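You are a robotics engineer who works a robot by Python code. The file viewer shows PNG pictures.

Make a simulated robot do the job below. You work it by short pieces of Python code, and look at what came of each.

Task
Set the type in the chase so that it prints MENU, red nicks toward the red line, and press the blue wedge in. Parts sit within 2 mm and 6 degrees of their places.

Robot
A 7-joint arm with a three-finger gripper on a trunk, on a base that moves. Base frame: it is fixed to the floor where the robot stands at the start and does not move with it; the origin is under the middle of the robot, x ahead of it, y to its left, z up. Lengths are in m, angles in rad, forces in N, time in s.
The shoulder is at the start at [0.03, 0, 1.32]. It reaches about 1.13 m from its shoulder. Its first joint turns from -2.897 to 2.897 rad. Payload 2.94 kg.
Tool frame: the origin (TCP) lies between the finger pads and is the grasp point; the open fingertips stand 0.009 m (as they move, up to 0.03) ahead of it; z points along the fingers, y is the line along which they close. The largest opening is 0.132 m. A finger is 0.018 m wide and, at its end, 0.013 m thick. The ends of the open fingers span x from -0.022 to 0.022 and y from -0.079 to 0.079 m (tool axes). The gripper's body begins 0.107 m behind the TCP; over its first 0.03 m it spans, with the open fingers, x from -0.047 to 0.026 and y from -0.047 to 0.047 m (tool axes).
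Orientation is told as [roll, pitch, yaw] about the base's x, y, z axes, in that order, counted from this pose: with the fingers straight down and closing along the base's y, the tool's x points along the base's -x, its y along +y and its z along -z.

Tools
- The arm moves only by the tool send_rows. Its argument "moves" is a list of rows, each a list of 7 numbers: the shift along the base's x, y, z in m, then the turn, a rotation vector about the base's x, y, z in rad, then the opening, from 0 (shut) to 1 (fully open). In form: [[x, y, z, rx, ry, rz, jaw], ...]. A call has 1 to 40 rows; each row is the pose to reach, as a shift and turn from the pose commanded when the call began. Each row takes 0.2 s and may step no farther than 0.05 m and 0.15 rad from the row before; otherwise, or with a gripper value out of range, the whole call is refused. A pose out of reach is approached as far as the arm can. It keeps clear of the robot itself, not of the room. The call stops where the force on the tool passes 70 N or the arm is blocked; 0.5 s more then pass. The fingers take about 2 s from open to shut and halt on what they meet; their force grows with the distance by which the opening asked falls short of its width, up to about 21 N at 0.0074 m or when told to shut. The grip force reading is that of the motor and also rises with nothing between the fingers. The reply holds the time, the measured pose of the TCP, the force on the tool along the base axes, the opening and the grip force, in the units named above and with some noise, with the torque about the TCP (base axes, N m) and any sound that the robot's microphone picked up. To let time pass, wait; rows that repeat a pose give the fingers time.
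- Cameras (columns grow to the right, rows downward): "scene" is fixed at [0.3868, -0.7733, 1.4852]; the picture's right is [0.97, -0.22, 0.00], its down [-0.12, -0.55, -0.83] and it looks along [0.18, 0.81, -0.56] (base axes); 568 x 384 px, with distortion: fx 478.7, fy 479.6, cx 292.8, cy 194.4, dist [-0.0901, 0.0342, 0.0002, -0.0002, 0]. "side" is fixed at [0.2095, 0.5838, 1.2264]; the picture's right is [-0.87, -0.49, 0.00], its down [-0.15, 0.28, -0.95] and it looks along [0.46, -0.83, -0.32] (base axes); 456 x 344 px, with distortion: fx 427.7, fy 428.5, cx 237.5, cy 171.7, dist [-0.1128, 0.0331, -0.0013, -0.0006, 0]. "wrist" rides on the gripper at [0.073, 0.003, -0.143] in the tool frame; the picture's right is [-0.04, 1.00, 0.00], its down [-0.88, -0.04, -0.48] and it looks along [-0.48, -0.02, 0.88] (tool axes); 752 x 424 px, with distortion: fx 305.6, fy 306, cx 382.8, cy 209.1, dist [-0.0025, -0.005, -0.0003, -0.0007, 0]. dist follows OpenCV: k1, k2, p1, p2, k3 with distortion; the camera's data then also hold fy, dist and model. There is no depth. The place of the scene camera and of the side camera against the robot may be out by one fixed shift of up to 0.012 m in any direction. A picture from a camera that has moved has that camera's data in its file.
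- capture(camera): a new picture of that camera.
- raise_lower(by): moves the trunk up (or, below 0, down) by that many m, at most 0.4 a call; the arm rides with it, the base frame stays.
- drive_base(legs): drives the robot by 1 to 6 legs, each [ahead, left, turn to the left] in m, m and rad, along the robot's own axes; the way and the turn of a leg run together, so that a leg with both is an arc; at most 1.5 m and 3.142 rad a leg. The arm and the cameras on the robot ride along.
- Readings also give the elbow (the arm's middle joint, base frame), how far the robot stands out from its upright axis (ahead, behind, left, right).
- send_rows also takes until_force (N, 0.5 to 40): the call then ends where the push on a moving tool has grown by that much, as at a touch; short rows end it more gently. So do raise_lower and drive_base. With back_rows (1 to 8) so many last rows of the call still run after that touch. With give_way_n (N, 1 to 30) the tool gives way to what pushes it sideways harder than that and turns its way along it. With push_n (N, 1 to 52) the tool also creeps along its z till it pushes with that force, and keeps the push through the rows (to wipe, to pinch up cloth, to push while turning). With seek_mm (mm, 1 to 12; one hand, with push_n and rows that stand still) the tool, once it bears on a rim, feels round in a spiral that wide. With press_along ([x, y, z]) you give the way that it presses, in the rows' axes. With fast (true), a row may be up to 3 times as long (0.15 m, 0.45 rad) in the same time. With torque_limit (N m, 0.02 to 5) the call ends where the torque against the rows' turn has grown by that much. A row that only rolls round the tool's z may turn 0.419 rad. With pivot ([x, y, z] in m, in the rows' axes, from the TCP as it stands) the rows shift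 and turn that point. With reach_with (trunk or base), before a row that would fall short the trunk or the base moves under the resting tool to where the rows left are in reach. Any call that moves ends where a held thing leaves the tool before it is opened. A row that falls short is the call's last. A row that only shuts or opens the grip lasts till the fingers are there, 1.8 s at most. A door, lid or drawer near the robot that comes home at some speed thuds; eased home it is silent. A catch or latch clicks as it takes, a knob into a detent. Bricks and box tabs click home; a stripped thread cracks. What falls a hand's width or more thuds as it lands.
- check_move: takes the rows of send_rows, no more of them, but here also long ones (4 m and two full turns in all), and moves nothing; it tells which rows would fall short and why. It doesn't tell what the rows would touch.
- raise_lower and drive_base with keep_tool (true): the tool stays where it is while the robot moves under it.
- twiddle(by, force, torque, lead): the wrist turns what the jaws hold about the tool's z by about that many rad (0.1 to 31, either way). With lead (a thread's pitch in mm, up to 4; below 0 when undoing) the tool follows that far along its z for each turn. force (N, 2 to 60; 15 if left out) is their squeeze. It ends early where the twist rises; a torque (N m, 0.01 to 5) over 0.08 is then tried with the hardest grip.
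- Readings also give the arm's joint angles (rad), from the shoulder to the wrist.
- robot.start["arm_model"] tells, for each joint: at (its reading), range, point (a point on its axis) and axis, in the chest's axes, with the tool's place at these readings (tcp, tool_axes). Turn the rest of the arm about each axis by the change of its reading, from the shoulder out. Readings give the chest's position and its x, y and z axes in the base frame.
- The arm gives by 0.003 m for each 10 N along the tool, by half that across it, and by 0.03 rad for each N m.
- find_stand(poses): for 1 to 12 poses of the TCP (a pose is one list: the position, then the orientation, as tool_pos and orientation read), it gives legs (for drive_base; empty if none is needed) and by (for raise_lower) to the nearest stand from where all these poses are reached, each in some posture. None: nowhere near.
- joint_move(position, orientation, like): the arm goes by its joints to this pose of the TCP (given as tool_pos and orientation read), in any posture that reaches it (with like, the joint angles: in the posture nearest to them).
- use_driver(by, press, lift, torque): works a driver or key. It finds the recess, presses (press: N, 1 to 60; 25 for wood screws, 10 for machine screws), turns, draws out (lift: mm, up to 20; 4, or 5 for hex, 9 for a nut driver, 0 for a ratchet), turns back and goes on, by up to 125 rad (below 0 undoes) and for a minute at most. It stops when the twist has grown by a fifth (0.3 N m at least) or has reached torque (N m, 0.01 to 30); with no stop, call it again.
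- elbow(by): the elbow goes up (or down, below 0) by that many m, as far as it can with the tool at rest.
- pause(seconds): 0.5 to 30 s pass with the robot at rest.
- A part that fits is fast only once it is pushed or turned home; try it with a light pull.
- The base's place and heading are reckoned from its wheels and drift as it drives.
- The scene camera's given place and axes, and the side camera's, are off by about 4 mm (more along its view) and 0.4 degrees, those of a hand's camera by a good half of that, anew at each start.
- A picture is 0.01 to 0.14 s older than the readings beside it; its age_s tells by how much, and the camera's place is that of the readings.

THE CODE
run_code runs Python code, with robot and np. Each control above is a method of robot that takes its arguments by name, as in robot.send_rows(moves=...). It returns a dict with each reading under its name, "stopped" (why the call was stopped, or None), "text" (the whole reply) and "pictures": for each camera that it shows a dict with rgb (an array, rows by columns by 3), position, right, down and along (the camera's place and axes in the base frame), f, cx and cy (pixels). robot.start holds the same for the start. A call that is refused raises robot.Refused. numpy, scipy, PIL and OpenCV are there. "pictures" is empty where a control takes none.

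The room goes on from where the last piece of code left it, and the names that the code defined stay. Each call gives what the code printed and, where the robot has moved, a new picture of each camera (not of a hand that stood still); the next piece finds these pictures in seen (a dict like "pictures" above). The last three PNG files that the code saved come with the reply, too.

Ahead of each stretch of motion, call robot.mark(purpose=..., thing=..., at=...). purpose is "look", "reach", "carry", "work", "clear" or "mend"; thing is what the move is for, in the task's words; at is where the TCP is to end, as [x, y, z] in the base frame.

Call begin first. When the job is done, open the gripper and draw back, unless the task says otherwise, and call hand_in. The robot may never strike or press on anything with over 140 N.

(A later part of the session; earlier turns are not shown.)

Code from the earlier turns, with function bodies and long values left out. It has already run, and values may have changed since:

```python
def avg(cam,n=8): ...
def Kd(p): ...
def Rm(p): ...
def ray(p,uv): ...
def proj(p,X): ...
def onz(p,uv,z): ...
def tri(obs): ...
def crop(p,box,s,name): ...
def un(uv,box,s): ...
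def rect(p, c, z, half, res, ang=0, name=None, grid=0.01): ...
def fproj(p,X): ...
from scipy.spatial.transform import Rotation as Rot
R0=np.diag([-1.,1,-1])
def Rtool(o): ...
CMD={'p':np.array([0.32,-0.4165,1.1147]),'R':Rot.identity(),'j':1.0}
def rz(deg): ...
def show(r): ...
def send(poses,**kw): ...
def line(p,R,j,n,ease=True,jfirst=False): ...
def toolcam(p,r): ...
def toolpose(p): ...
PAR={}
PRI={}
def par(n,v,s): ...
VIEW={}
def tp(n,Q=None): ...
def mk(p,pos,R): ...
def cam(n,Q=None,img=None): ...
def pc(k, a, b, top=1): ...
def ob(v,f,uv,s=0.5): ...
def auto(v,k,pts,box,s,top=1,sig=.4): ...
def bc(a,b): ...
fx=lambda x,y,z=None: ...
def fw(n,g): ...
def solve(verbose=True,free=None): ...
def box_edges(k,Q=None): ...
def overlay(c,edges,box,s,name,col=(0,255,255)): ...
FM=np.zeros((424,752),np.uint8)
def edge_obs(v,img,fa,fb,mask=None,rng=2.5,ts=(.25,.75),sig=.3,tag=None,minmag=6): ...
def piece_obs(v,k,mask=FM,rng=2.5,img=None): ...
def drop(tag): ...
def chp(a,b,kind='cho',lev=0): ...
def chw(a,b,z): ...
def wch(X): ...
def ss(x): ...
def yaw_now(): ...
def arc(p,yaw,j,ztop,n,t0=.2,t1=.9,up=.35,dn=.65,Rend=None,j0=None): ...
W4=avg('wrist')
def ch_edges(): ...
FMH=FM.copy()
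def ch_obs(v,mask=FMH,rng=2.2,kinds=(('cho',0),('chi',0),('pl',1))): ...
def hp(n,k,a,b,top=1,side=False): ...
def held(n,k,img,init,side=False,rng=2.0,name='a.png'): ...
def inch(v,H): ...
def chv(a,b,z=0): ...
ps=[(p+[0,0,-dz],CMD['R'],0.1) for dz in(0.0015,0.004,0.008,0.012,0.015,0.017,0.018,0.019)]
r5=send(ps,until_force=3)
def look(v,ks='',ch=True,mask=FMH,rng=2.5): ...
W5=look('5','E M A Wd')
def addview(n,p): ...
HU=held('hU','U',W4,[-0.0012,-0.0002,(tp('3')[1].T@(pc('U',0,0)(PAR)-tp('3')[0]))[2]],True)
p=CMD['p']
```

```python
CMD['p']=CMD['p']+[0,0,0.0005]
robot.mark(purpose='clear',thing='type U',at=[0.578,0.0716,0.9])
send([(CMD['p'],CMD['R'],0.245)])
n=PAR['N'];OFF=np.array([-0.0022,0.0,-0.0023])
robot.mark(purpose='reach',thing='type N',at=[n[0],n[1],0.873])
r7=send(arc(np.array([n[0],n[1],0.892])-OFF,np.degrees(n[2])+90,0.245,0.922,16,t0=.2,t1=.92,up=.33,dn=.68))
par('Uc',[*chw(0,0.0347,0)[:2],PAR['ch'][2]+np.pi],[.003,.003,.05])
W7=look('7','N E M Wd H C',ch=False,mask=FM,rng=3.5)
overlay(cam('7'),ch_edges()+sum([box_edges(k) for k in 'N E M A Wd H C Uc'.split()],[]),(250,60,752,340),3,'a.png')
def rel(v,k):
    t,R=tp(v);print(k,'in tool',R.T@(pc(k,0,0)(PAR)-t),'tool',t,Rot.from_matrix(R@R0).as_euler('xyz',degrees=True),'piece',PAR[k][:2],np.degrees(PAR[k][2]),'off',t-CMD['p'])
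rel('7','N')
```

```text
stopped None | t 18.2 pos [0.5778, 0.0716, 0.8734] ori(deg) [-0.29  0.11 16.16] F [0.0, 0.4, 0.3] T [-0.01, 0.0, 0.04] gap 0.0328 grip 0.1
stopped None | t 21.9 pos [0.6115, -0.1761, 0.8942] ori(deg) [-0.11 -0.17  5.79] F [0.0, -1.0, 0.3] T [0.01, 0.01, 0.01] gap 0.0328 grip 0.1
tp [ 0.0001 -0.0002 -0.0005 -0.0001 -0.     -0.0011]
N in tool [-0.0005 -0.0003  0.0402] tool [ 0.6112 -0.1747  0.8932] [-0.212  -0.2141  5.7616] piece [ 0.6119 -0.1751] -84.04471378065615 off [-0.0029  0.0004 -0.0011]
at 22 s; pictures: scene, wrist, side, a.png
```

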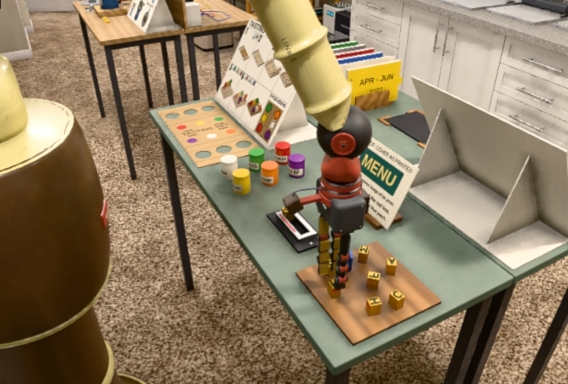

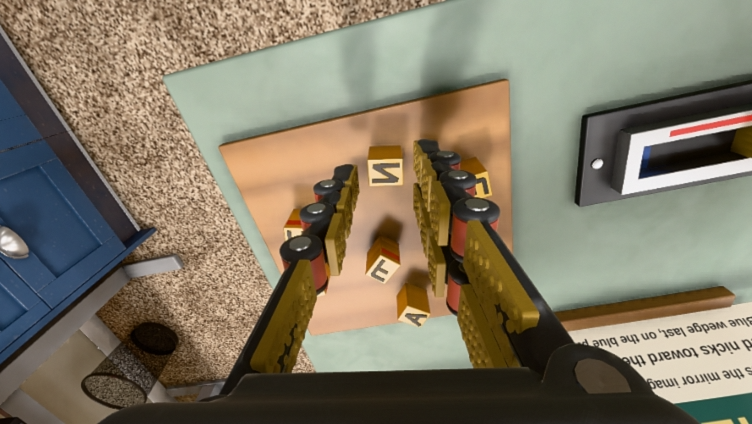

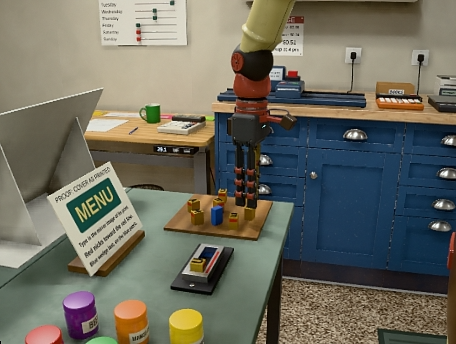

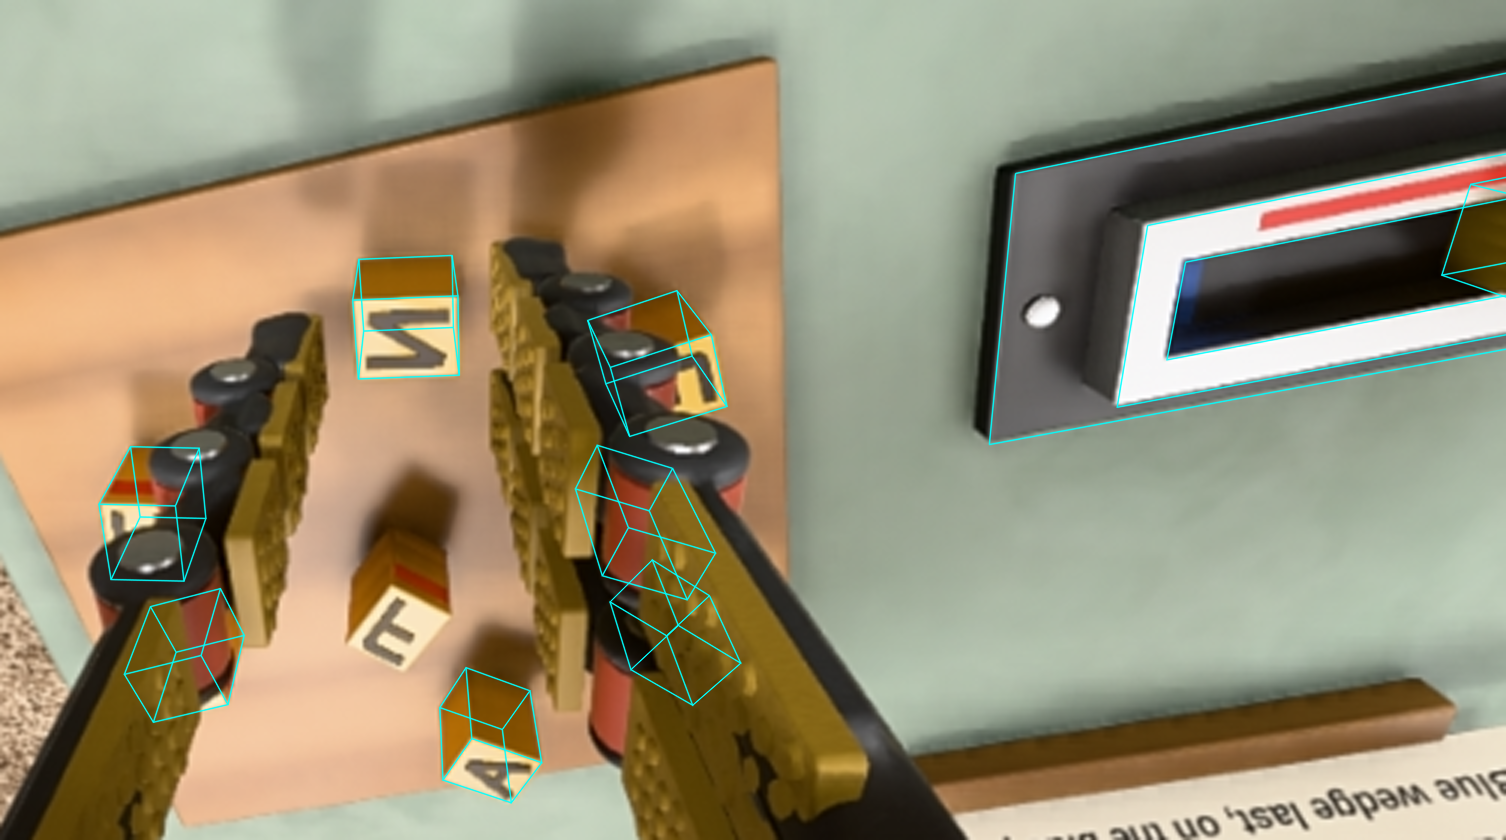

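```python
def grasp(v,k,depth,j,thing):
    t,R=tp(v);top=pc(k,0,0)(PAR);g=top+[0,0,0.0302-depth]
    robot.mark(purpose='reach',thing=thing,at=g.tolist())
    ps=line(CMD['p']+g-t+[0,0.0006,-0.0006],CMD['R'],CMD['j'],5);ps+=[(ps[-1][0],ps[-1][1],j)]
    return send(ps)
r8=grasp('7','N',0.009,0.133,'type N')
W8=look('8','F A E',ch=True,rng=3.5);rel('8','N')
t,R=tp('8');h=R.T@(pc('N',0,0)(PAR)-t)
HN=held('hN','N',W8,[h[0],0,h[2]],False)
overlay(cam('8'),ch_edges()+sum([box_edges(k) for k in 'N E F A'.split()],[]),(250,60,752,360),3,'b.png')
```

```text
stopped None | t 24.2 pos [0.6135, -0.1768, 0.875] ori(deg) [-0.29  0.29  5.96] F [0.3, 1.3, 0.1] T [0.0, -0.01, 0.01] gap 0.0218 grip 12.1
tp [-0.0011  0.0011  0.0004  0.002   0.0006 -0.0007]
N in tool [-0.      0.0007  0.0213] tool [ 0.6119 -0.1756  0.8743] [-0.291   0.1826  5.8363] piece [ 0.6119 -0.1751] -84.04471378065615 off [-0.0028 -0.0008 -0.0005]
hN [-0.0003  0.0001  0.0212 -0.     -0.0007 -0.0014]
at 24 s; pictures: scene, wrist, side, a.png, b.png
```

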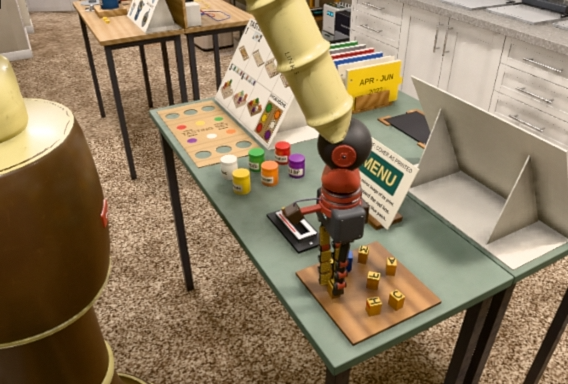

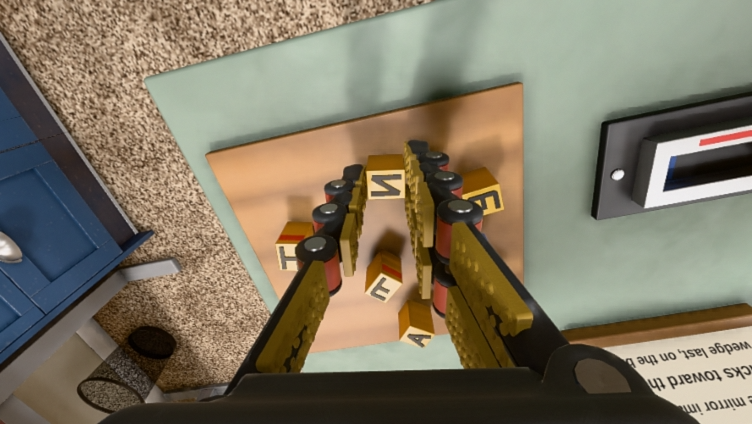

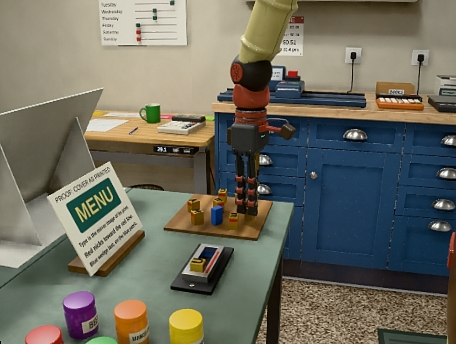

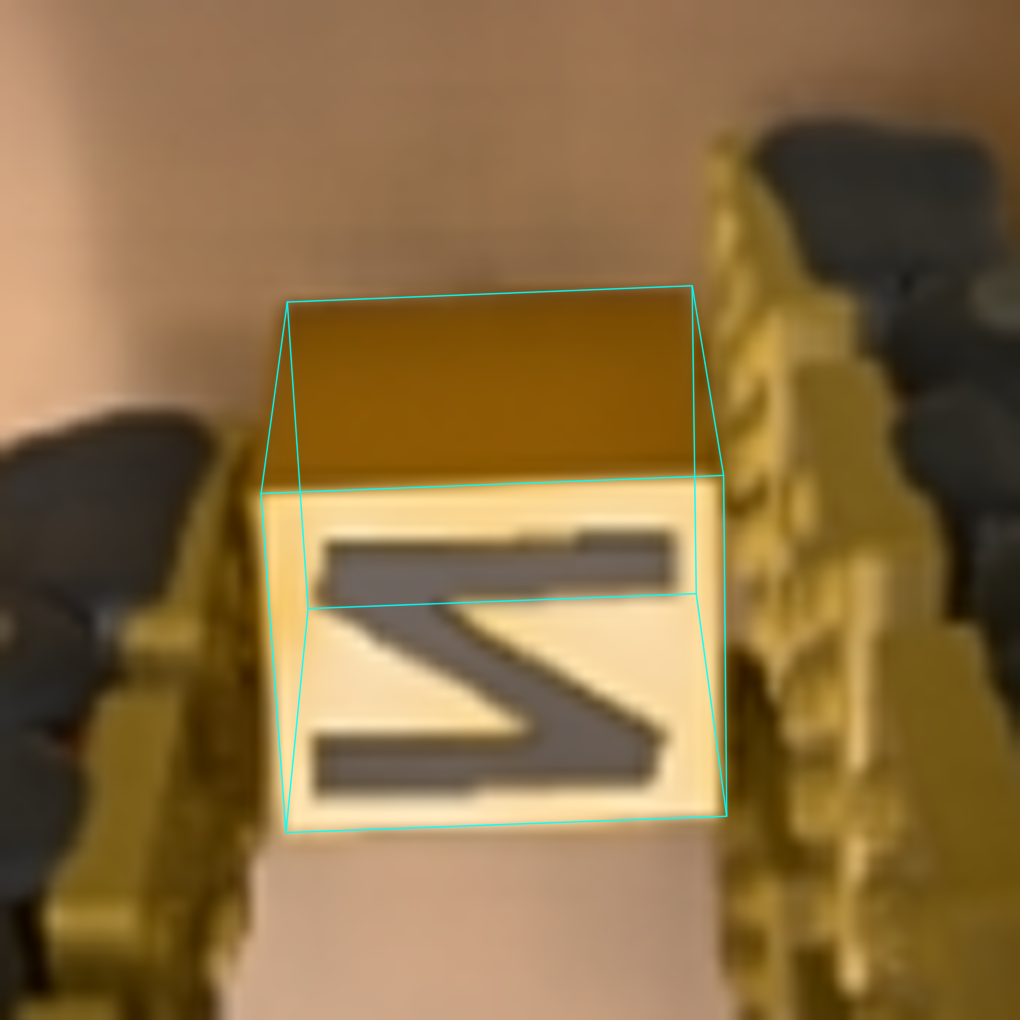

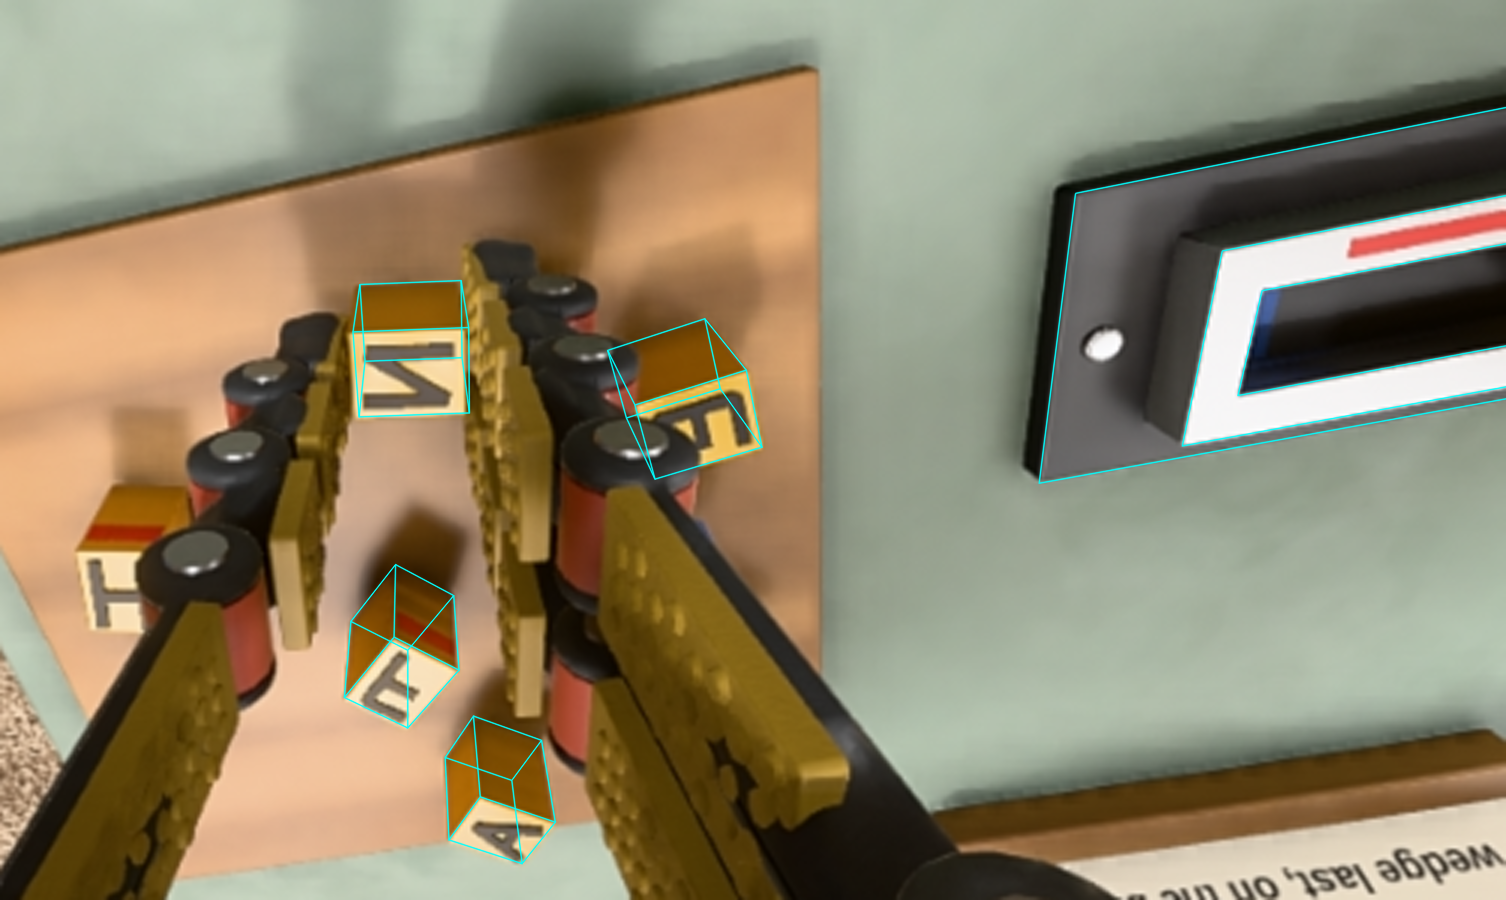

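```python
OFF=np.array([-0.0028,0.0005,-0.0022])
robot.mark(purpose='carry',thing='type N',at=chw(0,0.0165,0.8743).tolist())
r9=send(arc(chw(0.0002,0.0147,0.893)-OFF,np.degrees(PAR['ch'][2])-90,0.133,0.930,19,t0=.22,t1=.87,up=.33,dn=.68))
W9=look('9','E M F Wd',rng=4)
for g in(3,1.4):
    drop(('9','Uc'));piece_obs('9','Uc',FMH,g);solve(False,['Uc'])
HN=held('hN','N',W9,PAR['hN'][:3],False,name='b.png');inch('9',HN)
print('U',wch([*PAR['Uc'][:2],0]),np.degrees(PAR['Uc'][2]-PAR['ch'][2]))
overlay(cam('9'),ch_edges()+sum([box_edges(k) for k in 'Uc E M F Wd'.split()],[]),(290,50,490,380),4,'a.png')
```

```text
Traceback (most recent call last):
  File "code21", line 4, in <module>
    r9=send(arc(chw(0.0002,0.0147,0.893)-OFF,np.degrees(PAR['ch'][2])-90,0.133,0.930,19,t0=.22,t1=.87,up=.33,dn=.68))
  File "code5", line 9, in send
    r=robot.send_rows(moves=[[float(x) for x in row] for row in rows],**kw)
Refused: row 9 steps farther than a row can; nothing moved
at 24 s; pictures: scene, wrist, side
```

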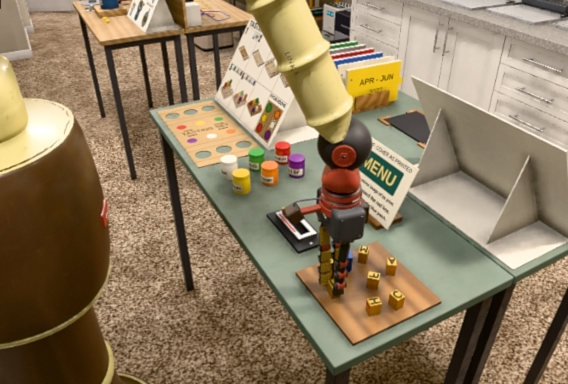

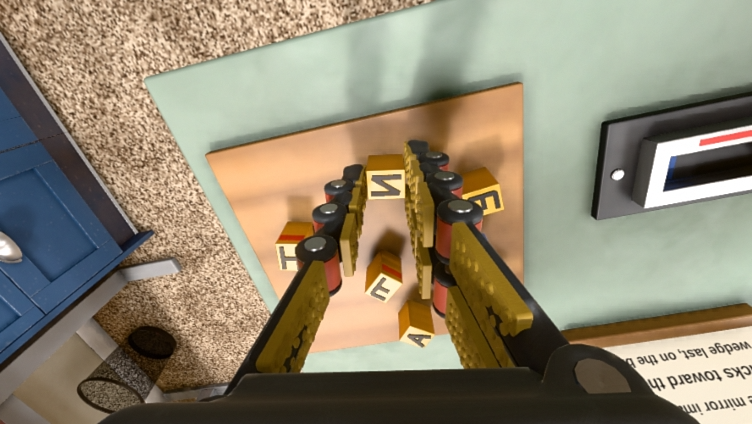

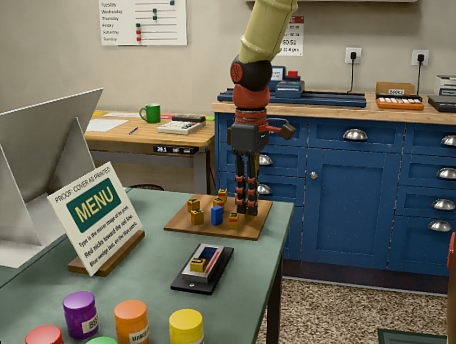

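```python
def arcn(p,yaw,j,ztop,n,**kw):
    while True:
        ps=arc(p,yaw,j,ztop,n,**kw);q=[(CMD['p'],CMD['R'])]+[x[:2] for x in ps]
        if all(np.linalg.norm(b[0]-a[0])<.045 and (b[1]*a[1].inv()).magnitude()<.147 for a,b in zip(q,q[1:])): return ps
        n+=1
robot.mark(purpose='carry',thing='type N',at=chw(0,0.0165,0.8743).tolist())
r9=send(arcn(chw(0.0002,0.0147,0.893)-OFF,np.degrees(PAR['ch'][2])-90,0.133,0.930,19,t0=.2,t1=.88,up=.31,dn=.7))
W9=look('9','E M F Wd',rng=4)
for g in(3,1.4):
    drop(('9','Uc'));piece_obs('9','Uc',FMH,g);solve(False,['Uc'])
HN=held('hN','N',W9,PAR['hN'][:3],False,name='b.png');inch('9',HN)
print('U',wch([*PAR['Uc'][:2],0]),np.degrees(PAR['Uc'][2]-PAR['ch'][2]))
overlay(cam('9'),ch_edges()+sum([box_edges(k) for k in 'Uc E M F Wd'.split()],[]),(290,50,490,380),4,'a.png')
```

```text
stopped None | t 28.6 pos [0.5864, 0.0498, 0.895] ori(deg) [ -0.4   -0.06 -73.91] F [-0.5, -0.3, -0.9] T [-0.03, -0.01, -0.01] gap 0.0218 grip 12.5
tp [ 0.0011  0.0008 -0.0006 -0.0011 -0.0007  0.0008]
hN [-0.0002  0.0001  0.0212 -0.0012 -0.0038  0.0073]
foot [  0.45  12.84 845.92] [[11.3, 21.6], [-10.2, 21.7], [-10.3, 4.1], [11.1, 4.0]]
top [  0.6   13.03 873.5 ] [[11.4, 21.8], [-10.1, 21.9], [-10.2, 4.3], [11.3, 4.1]]
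tool [0.5858 0.0513 0.8947] [ -0.368   -0.1714 -74.0003] off [-0.002  -0.0007 -0.0005]
U [-0.0007  0.0337  0.    ] 176.5644306008165
at 29 s; pictures: scene, wrist, side, b.png, a.png
```

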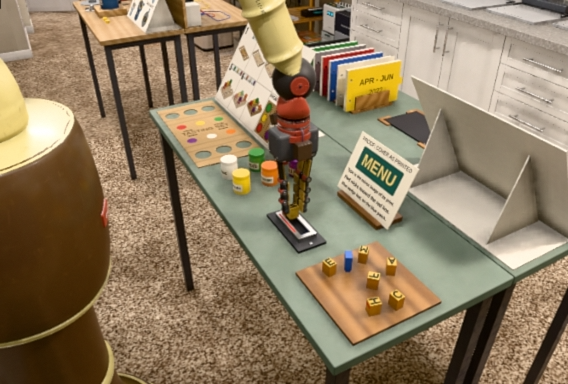

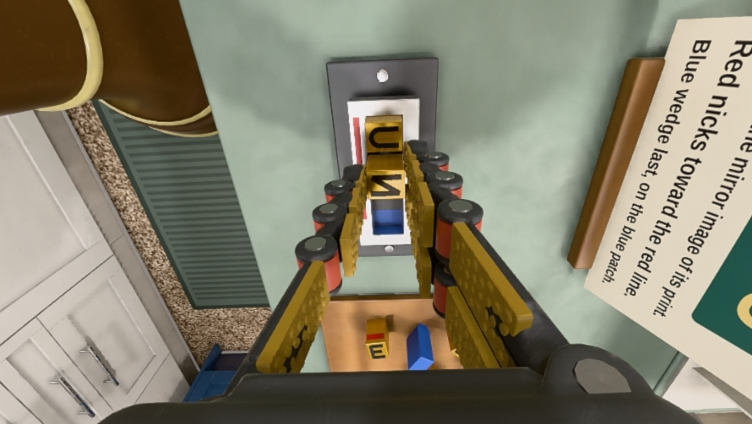

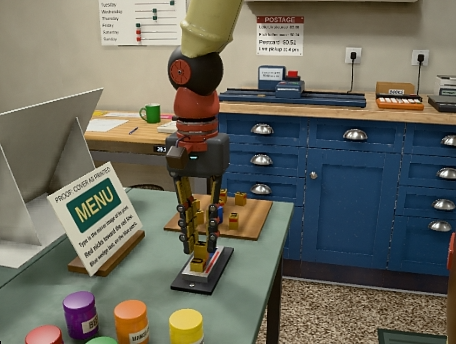

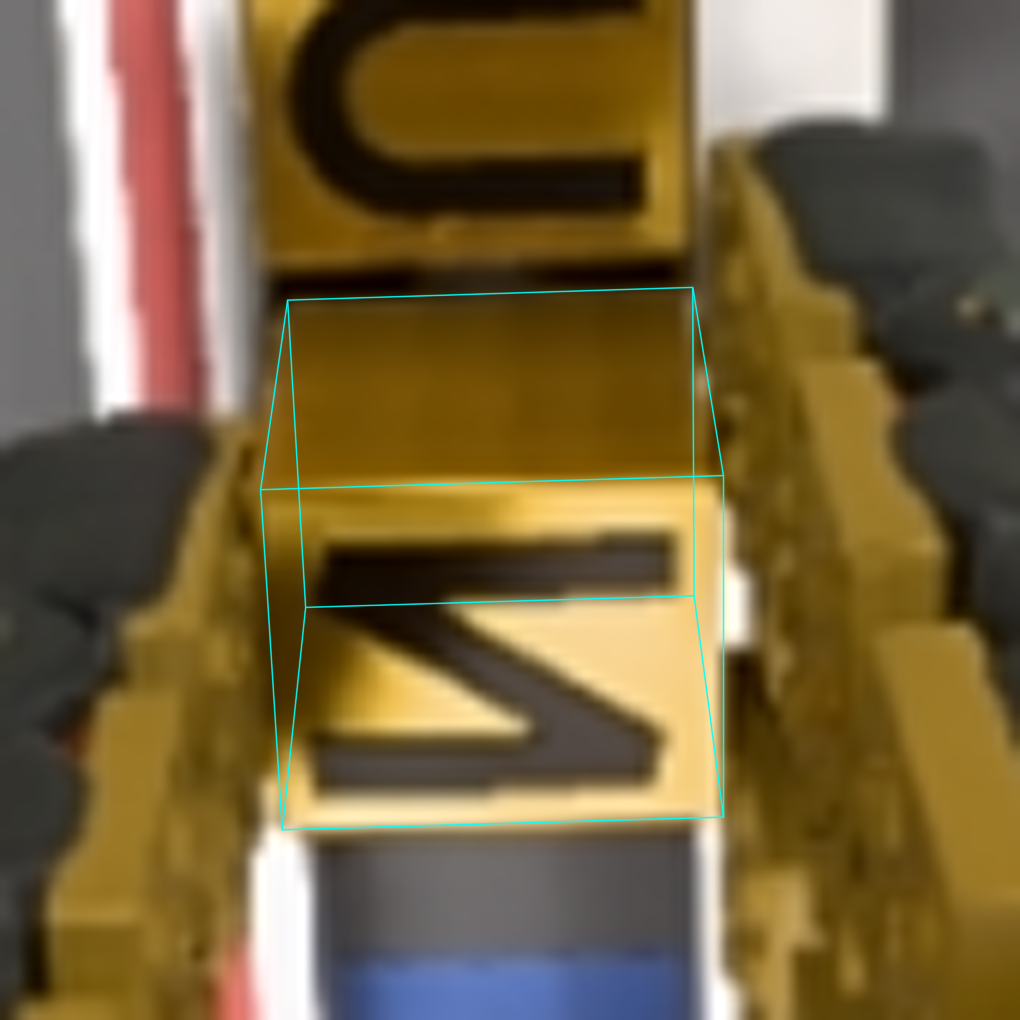

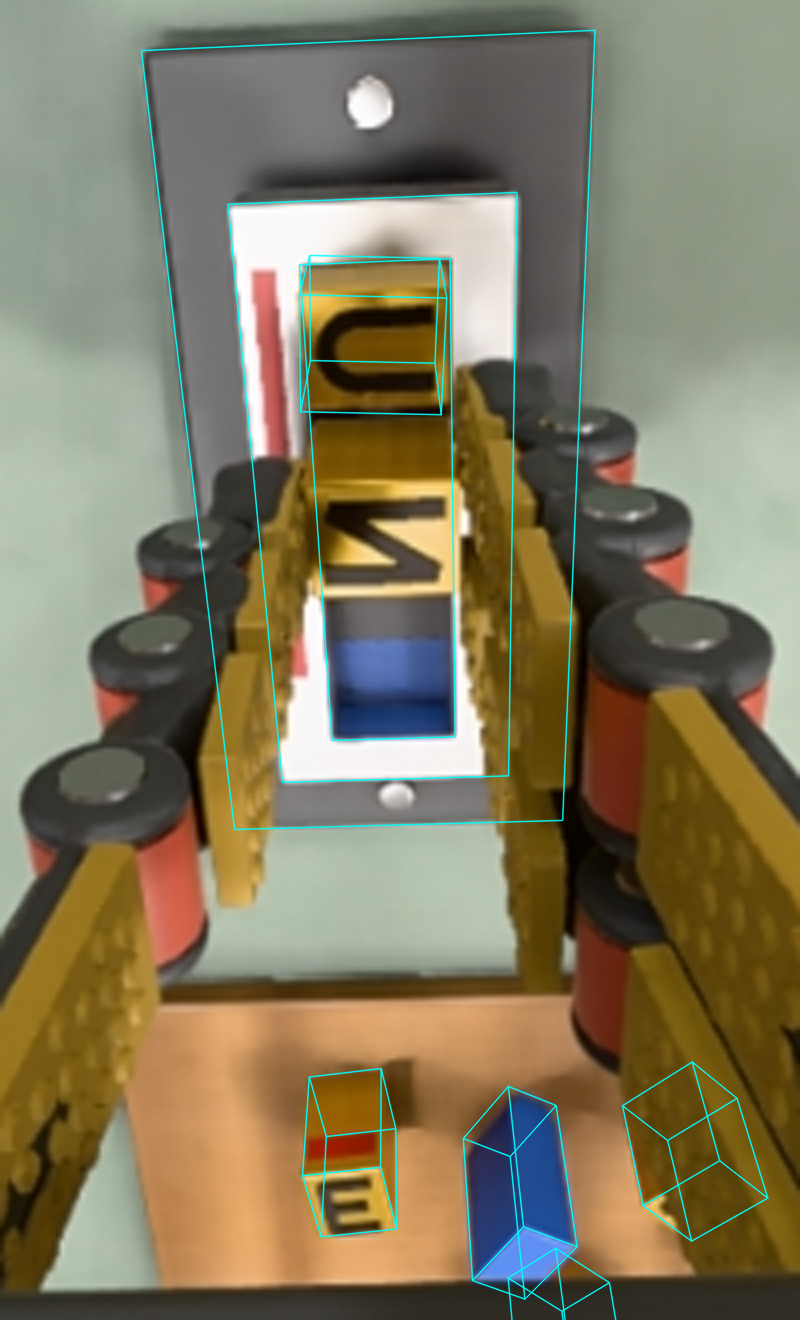

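```python
drop(('9','Uc'))
zt=PAR['zb'][0]+PAR['dim'][2]
for q in[(301,293),(450,287),(452,405),(309,410)]: print(wch(onz(cam('9'),un(q,(290,50),4),zt))*1000)
rect(cam('9'),chw(0,0.025,0),zt,0.03,0.00006,PAR['ch'][2],'a.png',0.005)
crop(W9,(345,92,430,177),12,'b.png');
```

```text
[-10.5849  43.2834 853.0274]
[ 11.0931  43.305  853.0274]
[ 11.2004  25.6194 853.0274]
[-10.5926  25.6586 853.0274]
at 29 s; pictures: a.png, b.png
```

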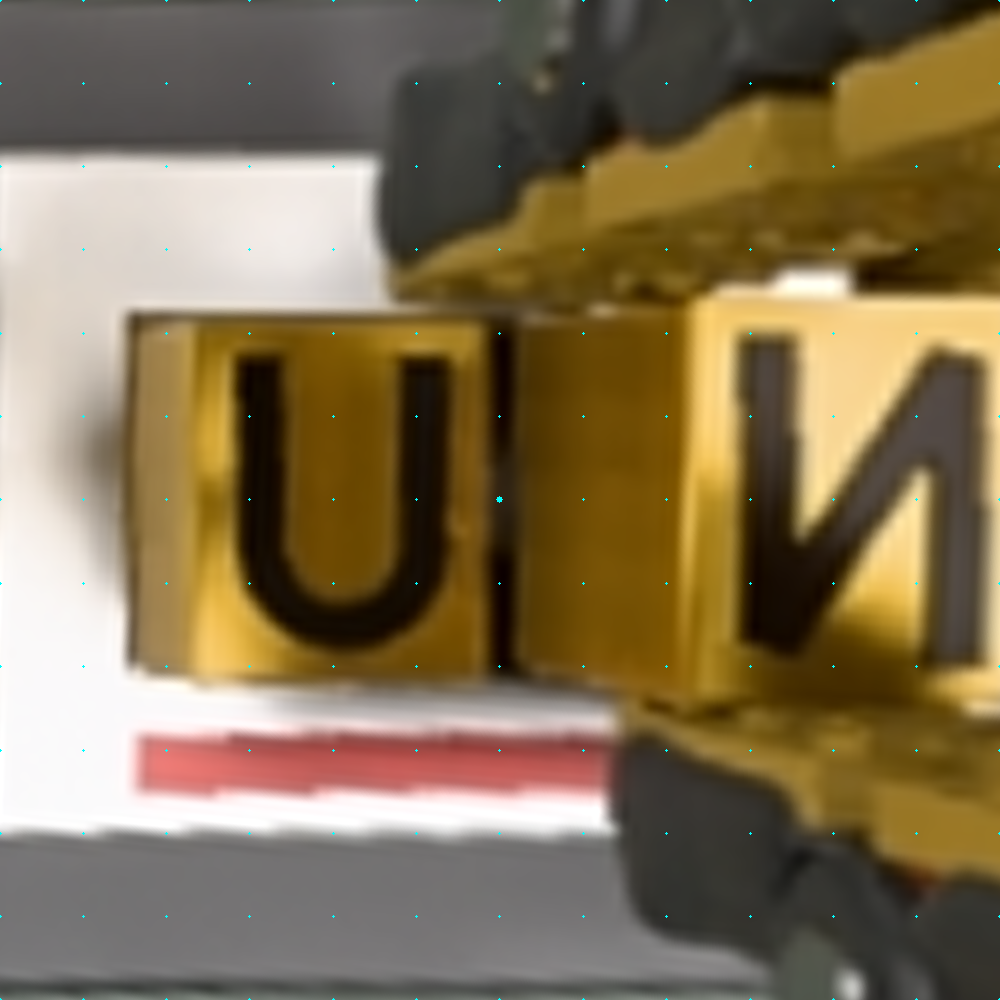

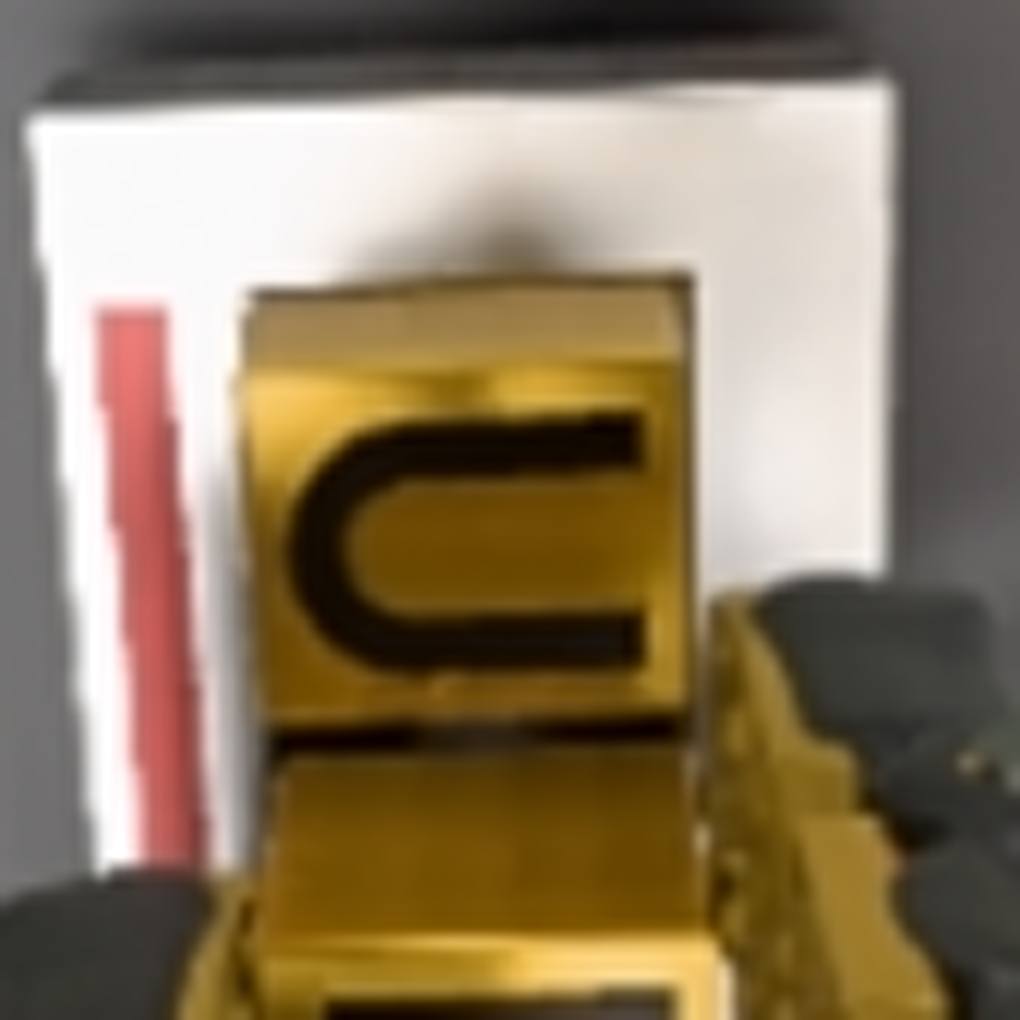

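```python
PAR['Uc']=np.array([*chw(0.0002,0.0345,0)[:2],PAR['ch'][2]+np.pi]);PRI['Uc']=(PAR['Uc'].copy(),PRI['Uc'][1])
robot.mark(purpose='carry',thing='type N',at=chw(0,0.0165,0.8743).tolist())
p=CMD['p'].copy()
ps=[(p+chv(-0.0002*s,0.0032*s,-dz),CMD['R'],0.133) for s,dz in((.3,0.0015),(.6,0.004),(.8,0.007),(.9,0.010),(1,0.013),(1,0.016),(1,0.0185),(1,0.020),(1,0.021))]
r10=send(ps,until_force=4)
FMC=FMH.copy();FMC[105:210,360:408]=1
W10=look('10','E Wd',mask=FMC,rng=4);inch('10',HN)
overlay(cam('10'),ch_edges()+sum([box_edges(k) for k in 'Uc'.split()],[]),(300,50,480,290),5,'a.png')
```

```text
stopped None | t 30.6 pos [0.5851, 0.0548, 0.8744] ori(deg) [ -0.4   -0.06 -73.91] F [1.0, -0.4, -0.8] T [-0.03, 0.01, -0.03] gap 0.0218 grip 12.4
tp [ 0.0005  0.0005  0.0005 -0.0004 -0.0003  0.0002]
foot [ -0.06  15.94 825.29] [[10.7, 24.7], [-10.7, 24.8], [-10.9, 7.2], [10.6, 7.1]]
top [  0.06  16.12 852.87] [[10.9, 24.9], [-10.6, 25.0], [-10.7, 7.4], [10.7, 7.2]]
tool [0.5844 0.0541 0.874 ] [ -0.3181  -0.1545 -73.99  ] off [-0.0023 -0.001  -0.0002]
at 31 s; pictures: scene, wrist, side, a.png
```

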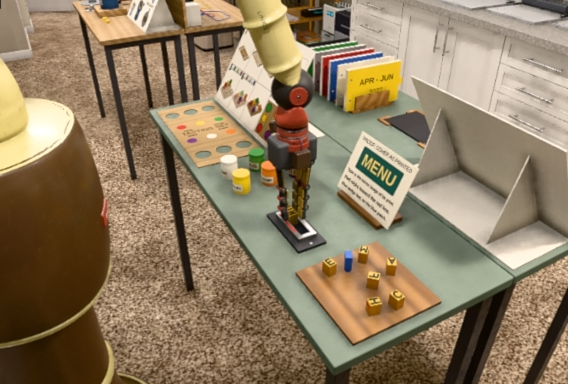

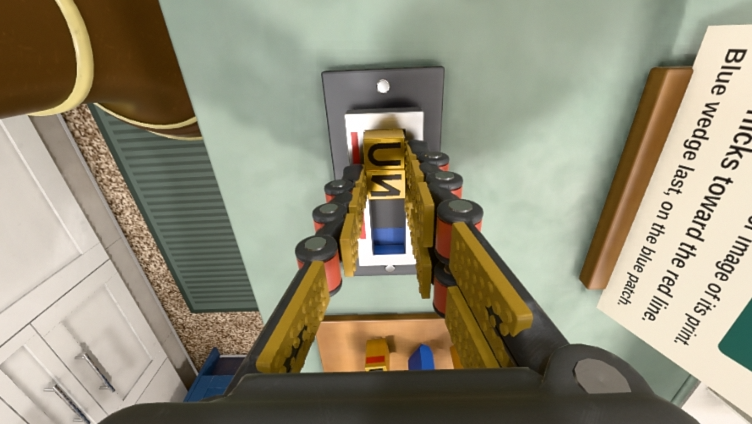

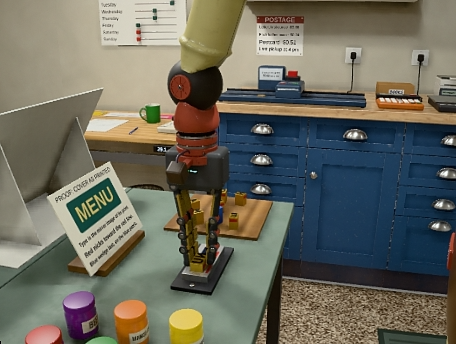

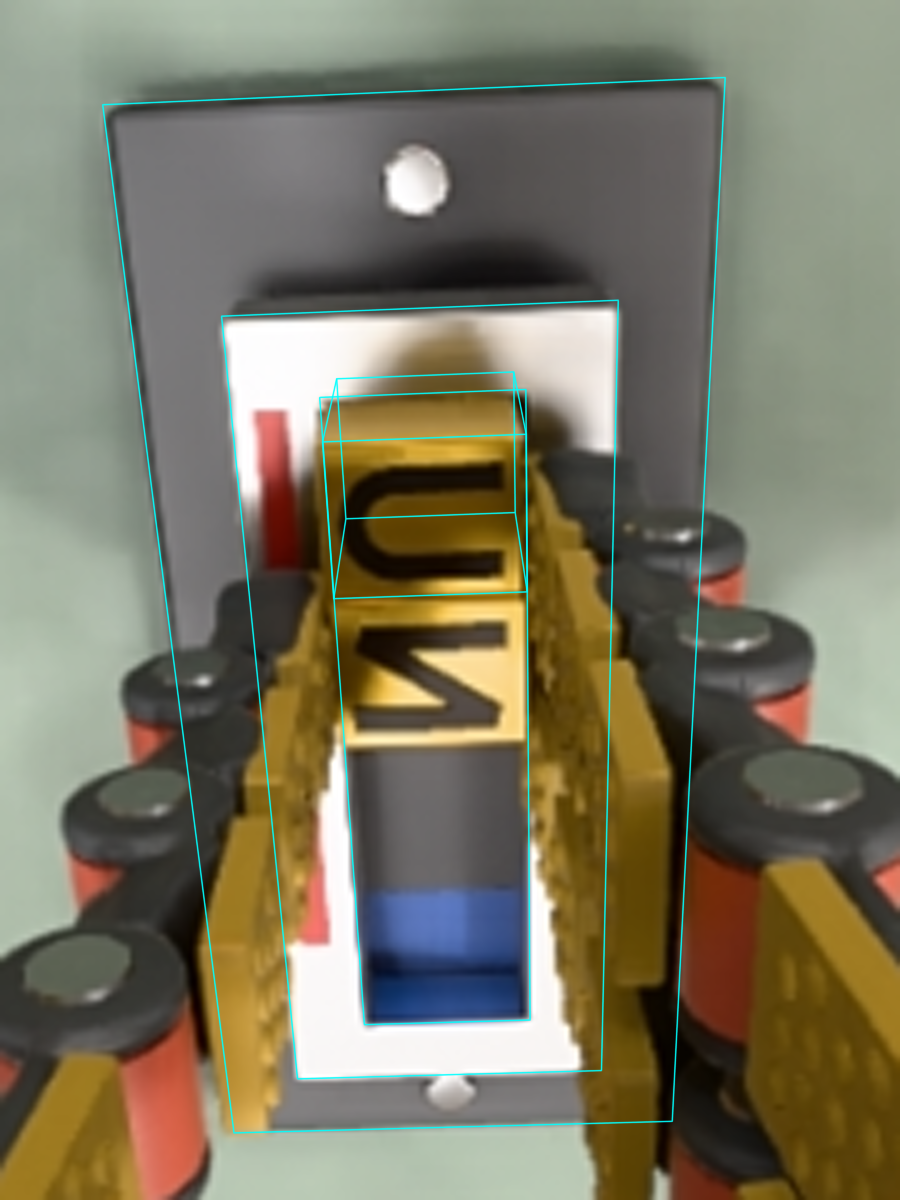

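```python
par('Nc',[*chw(0,0.0161,0)[:2],PAR['ch'][2]+np.pi],[.003,.003,.05])
e=PAR['E'];OFF=np.array([-0.0025,0.0,-0.0013])
robot.mark(purpose='clear',thing='type N',at=[0.5844,0.0541,0.9])
send([(CMD['p'],CMD['R'],0.235)])
robot.mark(purpose='reach',thing='type E',at=[e[0],e[1],0.874])
r11=send(arcn(np.array([e[0]-.0004,e[1],0.897])-OFF,np.degrees(e[2])+90,0.235,0.918,16,t0=.18,t1=.95,up=.3,dn=.72))
W11=look('11','E M Wd H C F A',ch=True,mask=FM,rng=4)
overlay(cam('11'),ch_edges()+sum([box_edges(k) for k in 'E M A Wd H C F Uc Nc'.split()],[]),(100,0,620,300),3,'a.png')
rel('11','E');print(r11['joint angles'])
t,R=tp('11');print([(R.T@(pc('Wd',a,b)(PAR)-t)*1000).round(1) for a in(1,-1) for b in(1,-1)])
```

```text
stopped None | t 31.4 pos [0.5842, 0.0533, 0.8739] ori(deg) [  0.    -0.63 -73.85] F [-0.5, -0.7, 0.3] T [0.02, -0.02, 0.0] gap 0.0306 grip 0.1
stopped None | t 35.9 pos [0.6194, -0.1196, 0.8975] ori(deg) [  -0.11   -0.34 -156.42] F [-0.2, 0.0, 0.5] T [-0.03, 0.02, 0.01] gap 0.0306 grip 0.2
tp [ 0.0017 -0.0011 -0.0005  0.0005  0.001  -0.0002]
E in tool [ 0.0008 -0.0009  0.0453] tool [ 0.6195 -0.1196  0.8983] [  -0.235    -0.3732 -156.4904] piece [ 0.6195 -0.1184] 113.59787776085192 off [-0.0021 -0.0012  0.    ]
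[0.229, 0.665, 0.63, 1.365, 0.028, 0.478, 2.475]
[array([38.9, -0.7, 34.9]), array([49.7,  7.9, 34.8]), array([25.6, 16. , 34.9]), array([36.4, 24.6, 34.8])]
at 36 s; pictures: scene, wrist, side, a.png
```

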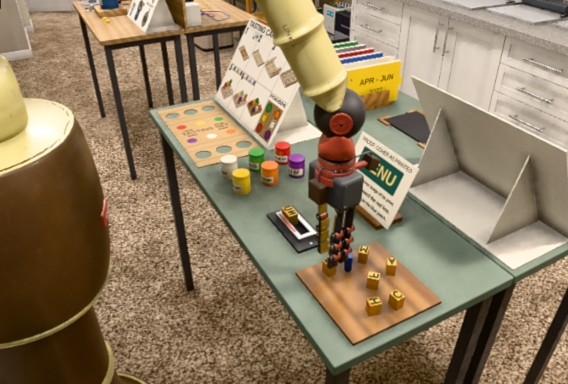

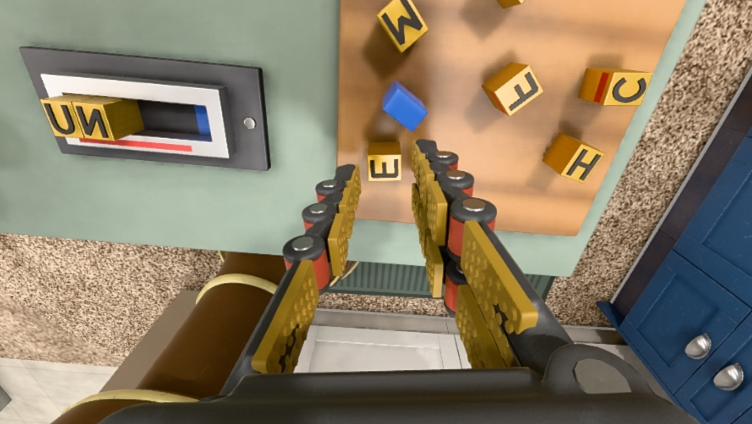

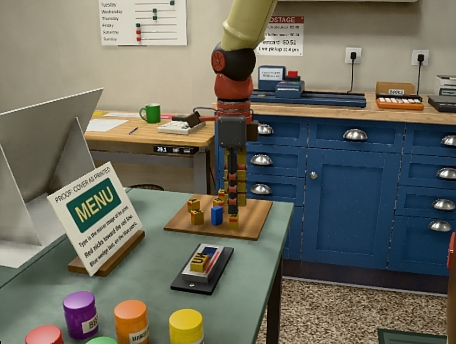

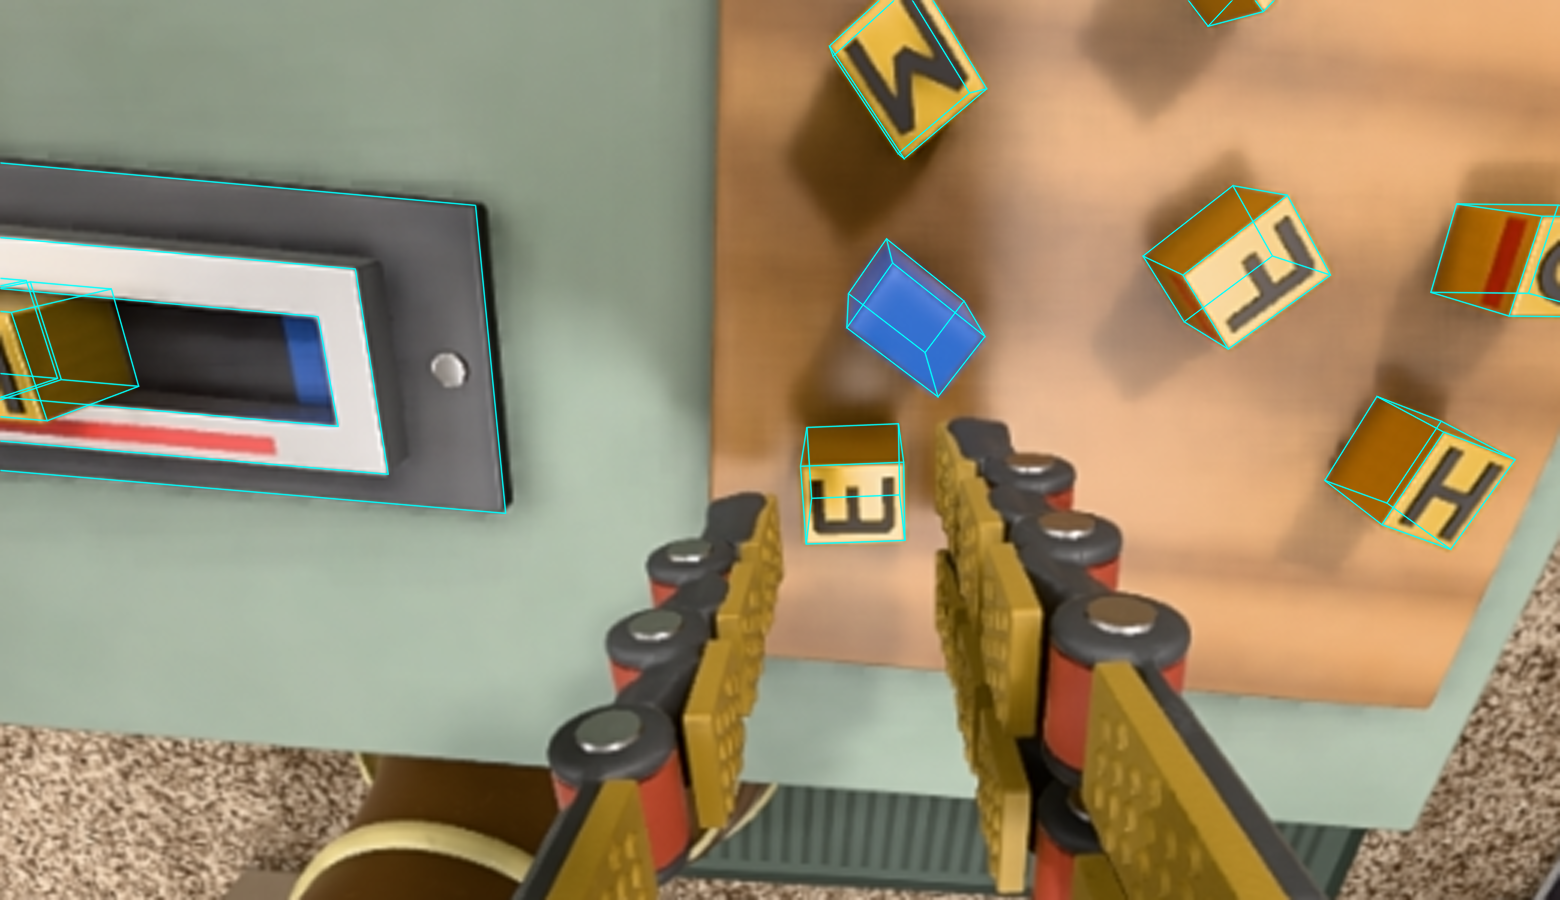

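```python
t,R=tp('11');g=pc('E',0,0)(PAR)+[0,0,0.0212]-R[:,0]*0.0005
robot.mark(purpose='reach',thing='type E',at=g.tolist())
ps=line(CMD['p']+g-t,CMD['R'],CMD['j'],6);ps+=[(ps[-1][0],ps[-1][1],0.133)]
r12=send(ps)
W12=look('12','M Wd H C F',ch=True,rng=4);rel('12','E')
t,R=tp('12');h=R.T@(pc('E',0,0)(PAR)-t)
HE=held('hE','E',W12,[h[0],0,h[2]],False)
overlay(cam('12'),ch_edges()+sum([box_edges(k) for k in 'E M A Wd H C F Uc Nc'.split()],[]),(0,0,520,300),3,'b.png')
```

```text
stopped None | t 38.6 pos [0.6187, -0.1202, 0.8743] ori(deg) [   0.34   -0.17 -156.36] F [-0.4, 1.3, 0.3] T [-0.02, 0.02, 0.01] gap 0.022 grip 12.5
tp [ 0.0017 -0.0006 -0.0006  0.0033  0.0004 -0.0001]
E in tool [0.0015 0.0003 0.0216] tool [ 0.6181 -0.1186  0.8746] [   0.1146   -0.1851 -156.5623] piece [ 0.6195 -0.1184] 113.59787776085192 off [-0.003  -0.0013  0.0004]
hE [ 0.0012  0.0003  0.0215  0.0007  0.0011 -0.0009]
at 39 s; pictures: scene, wrist, side, a.png, b.png
```

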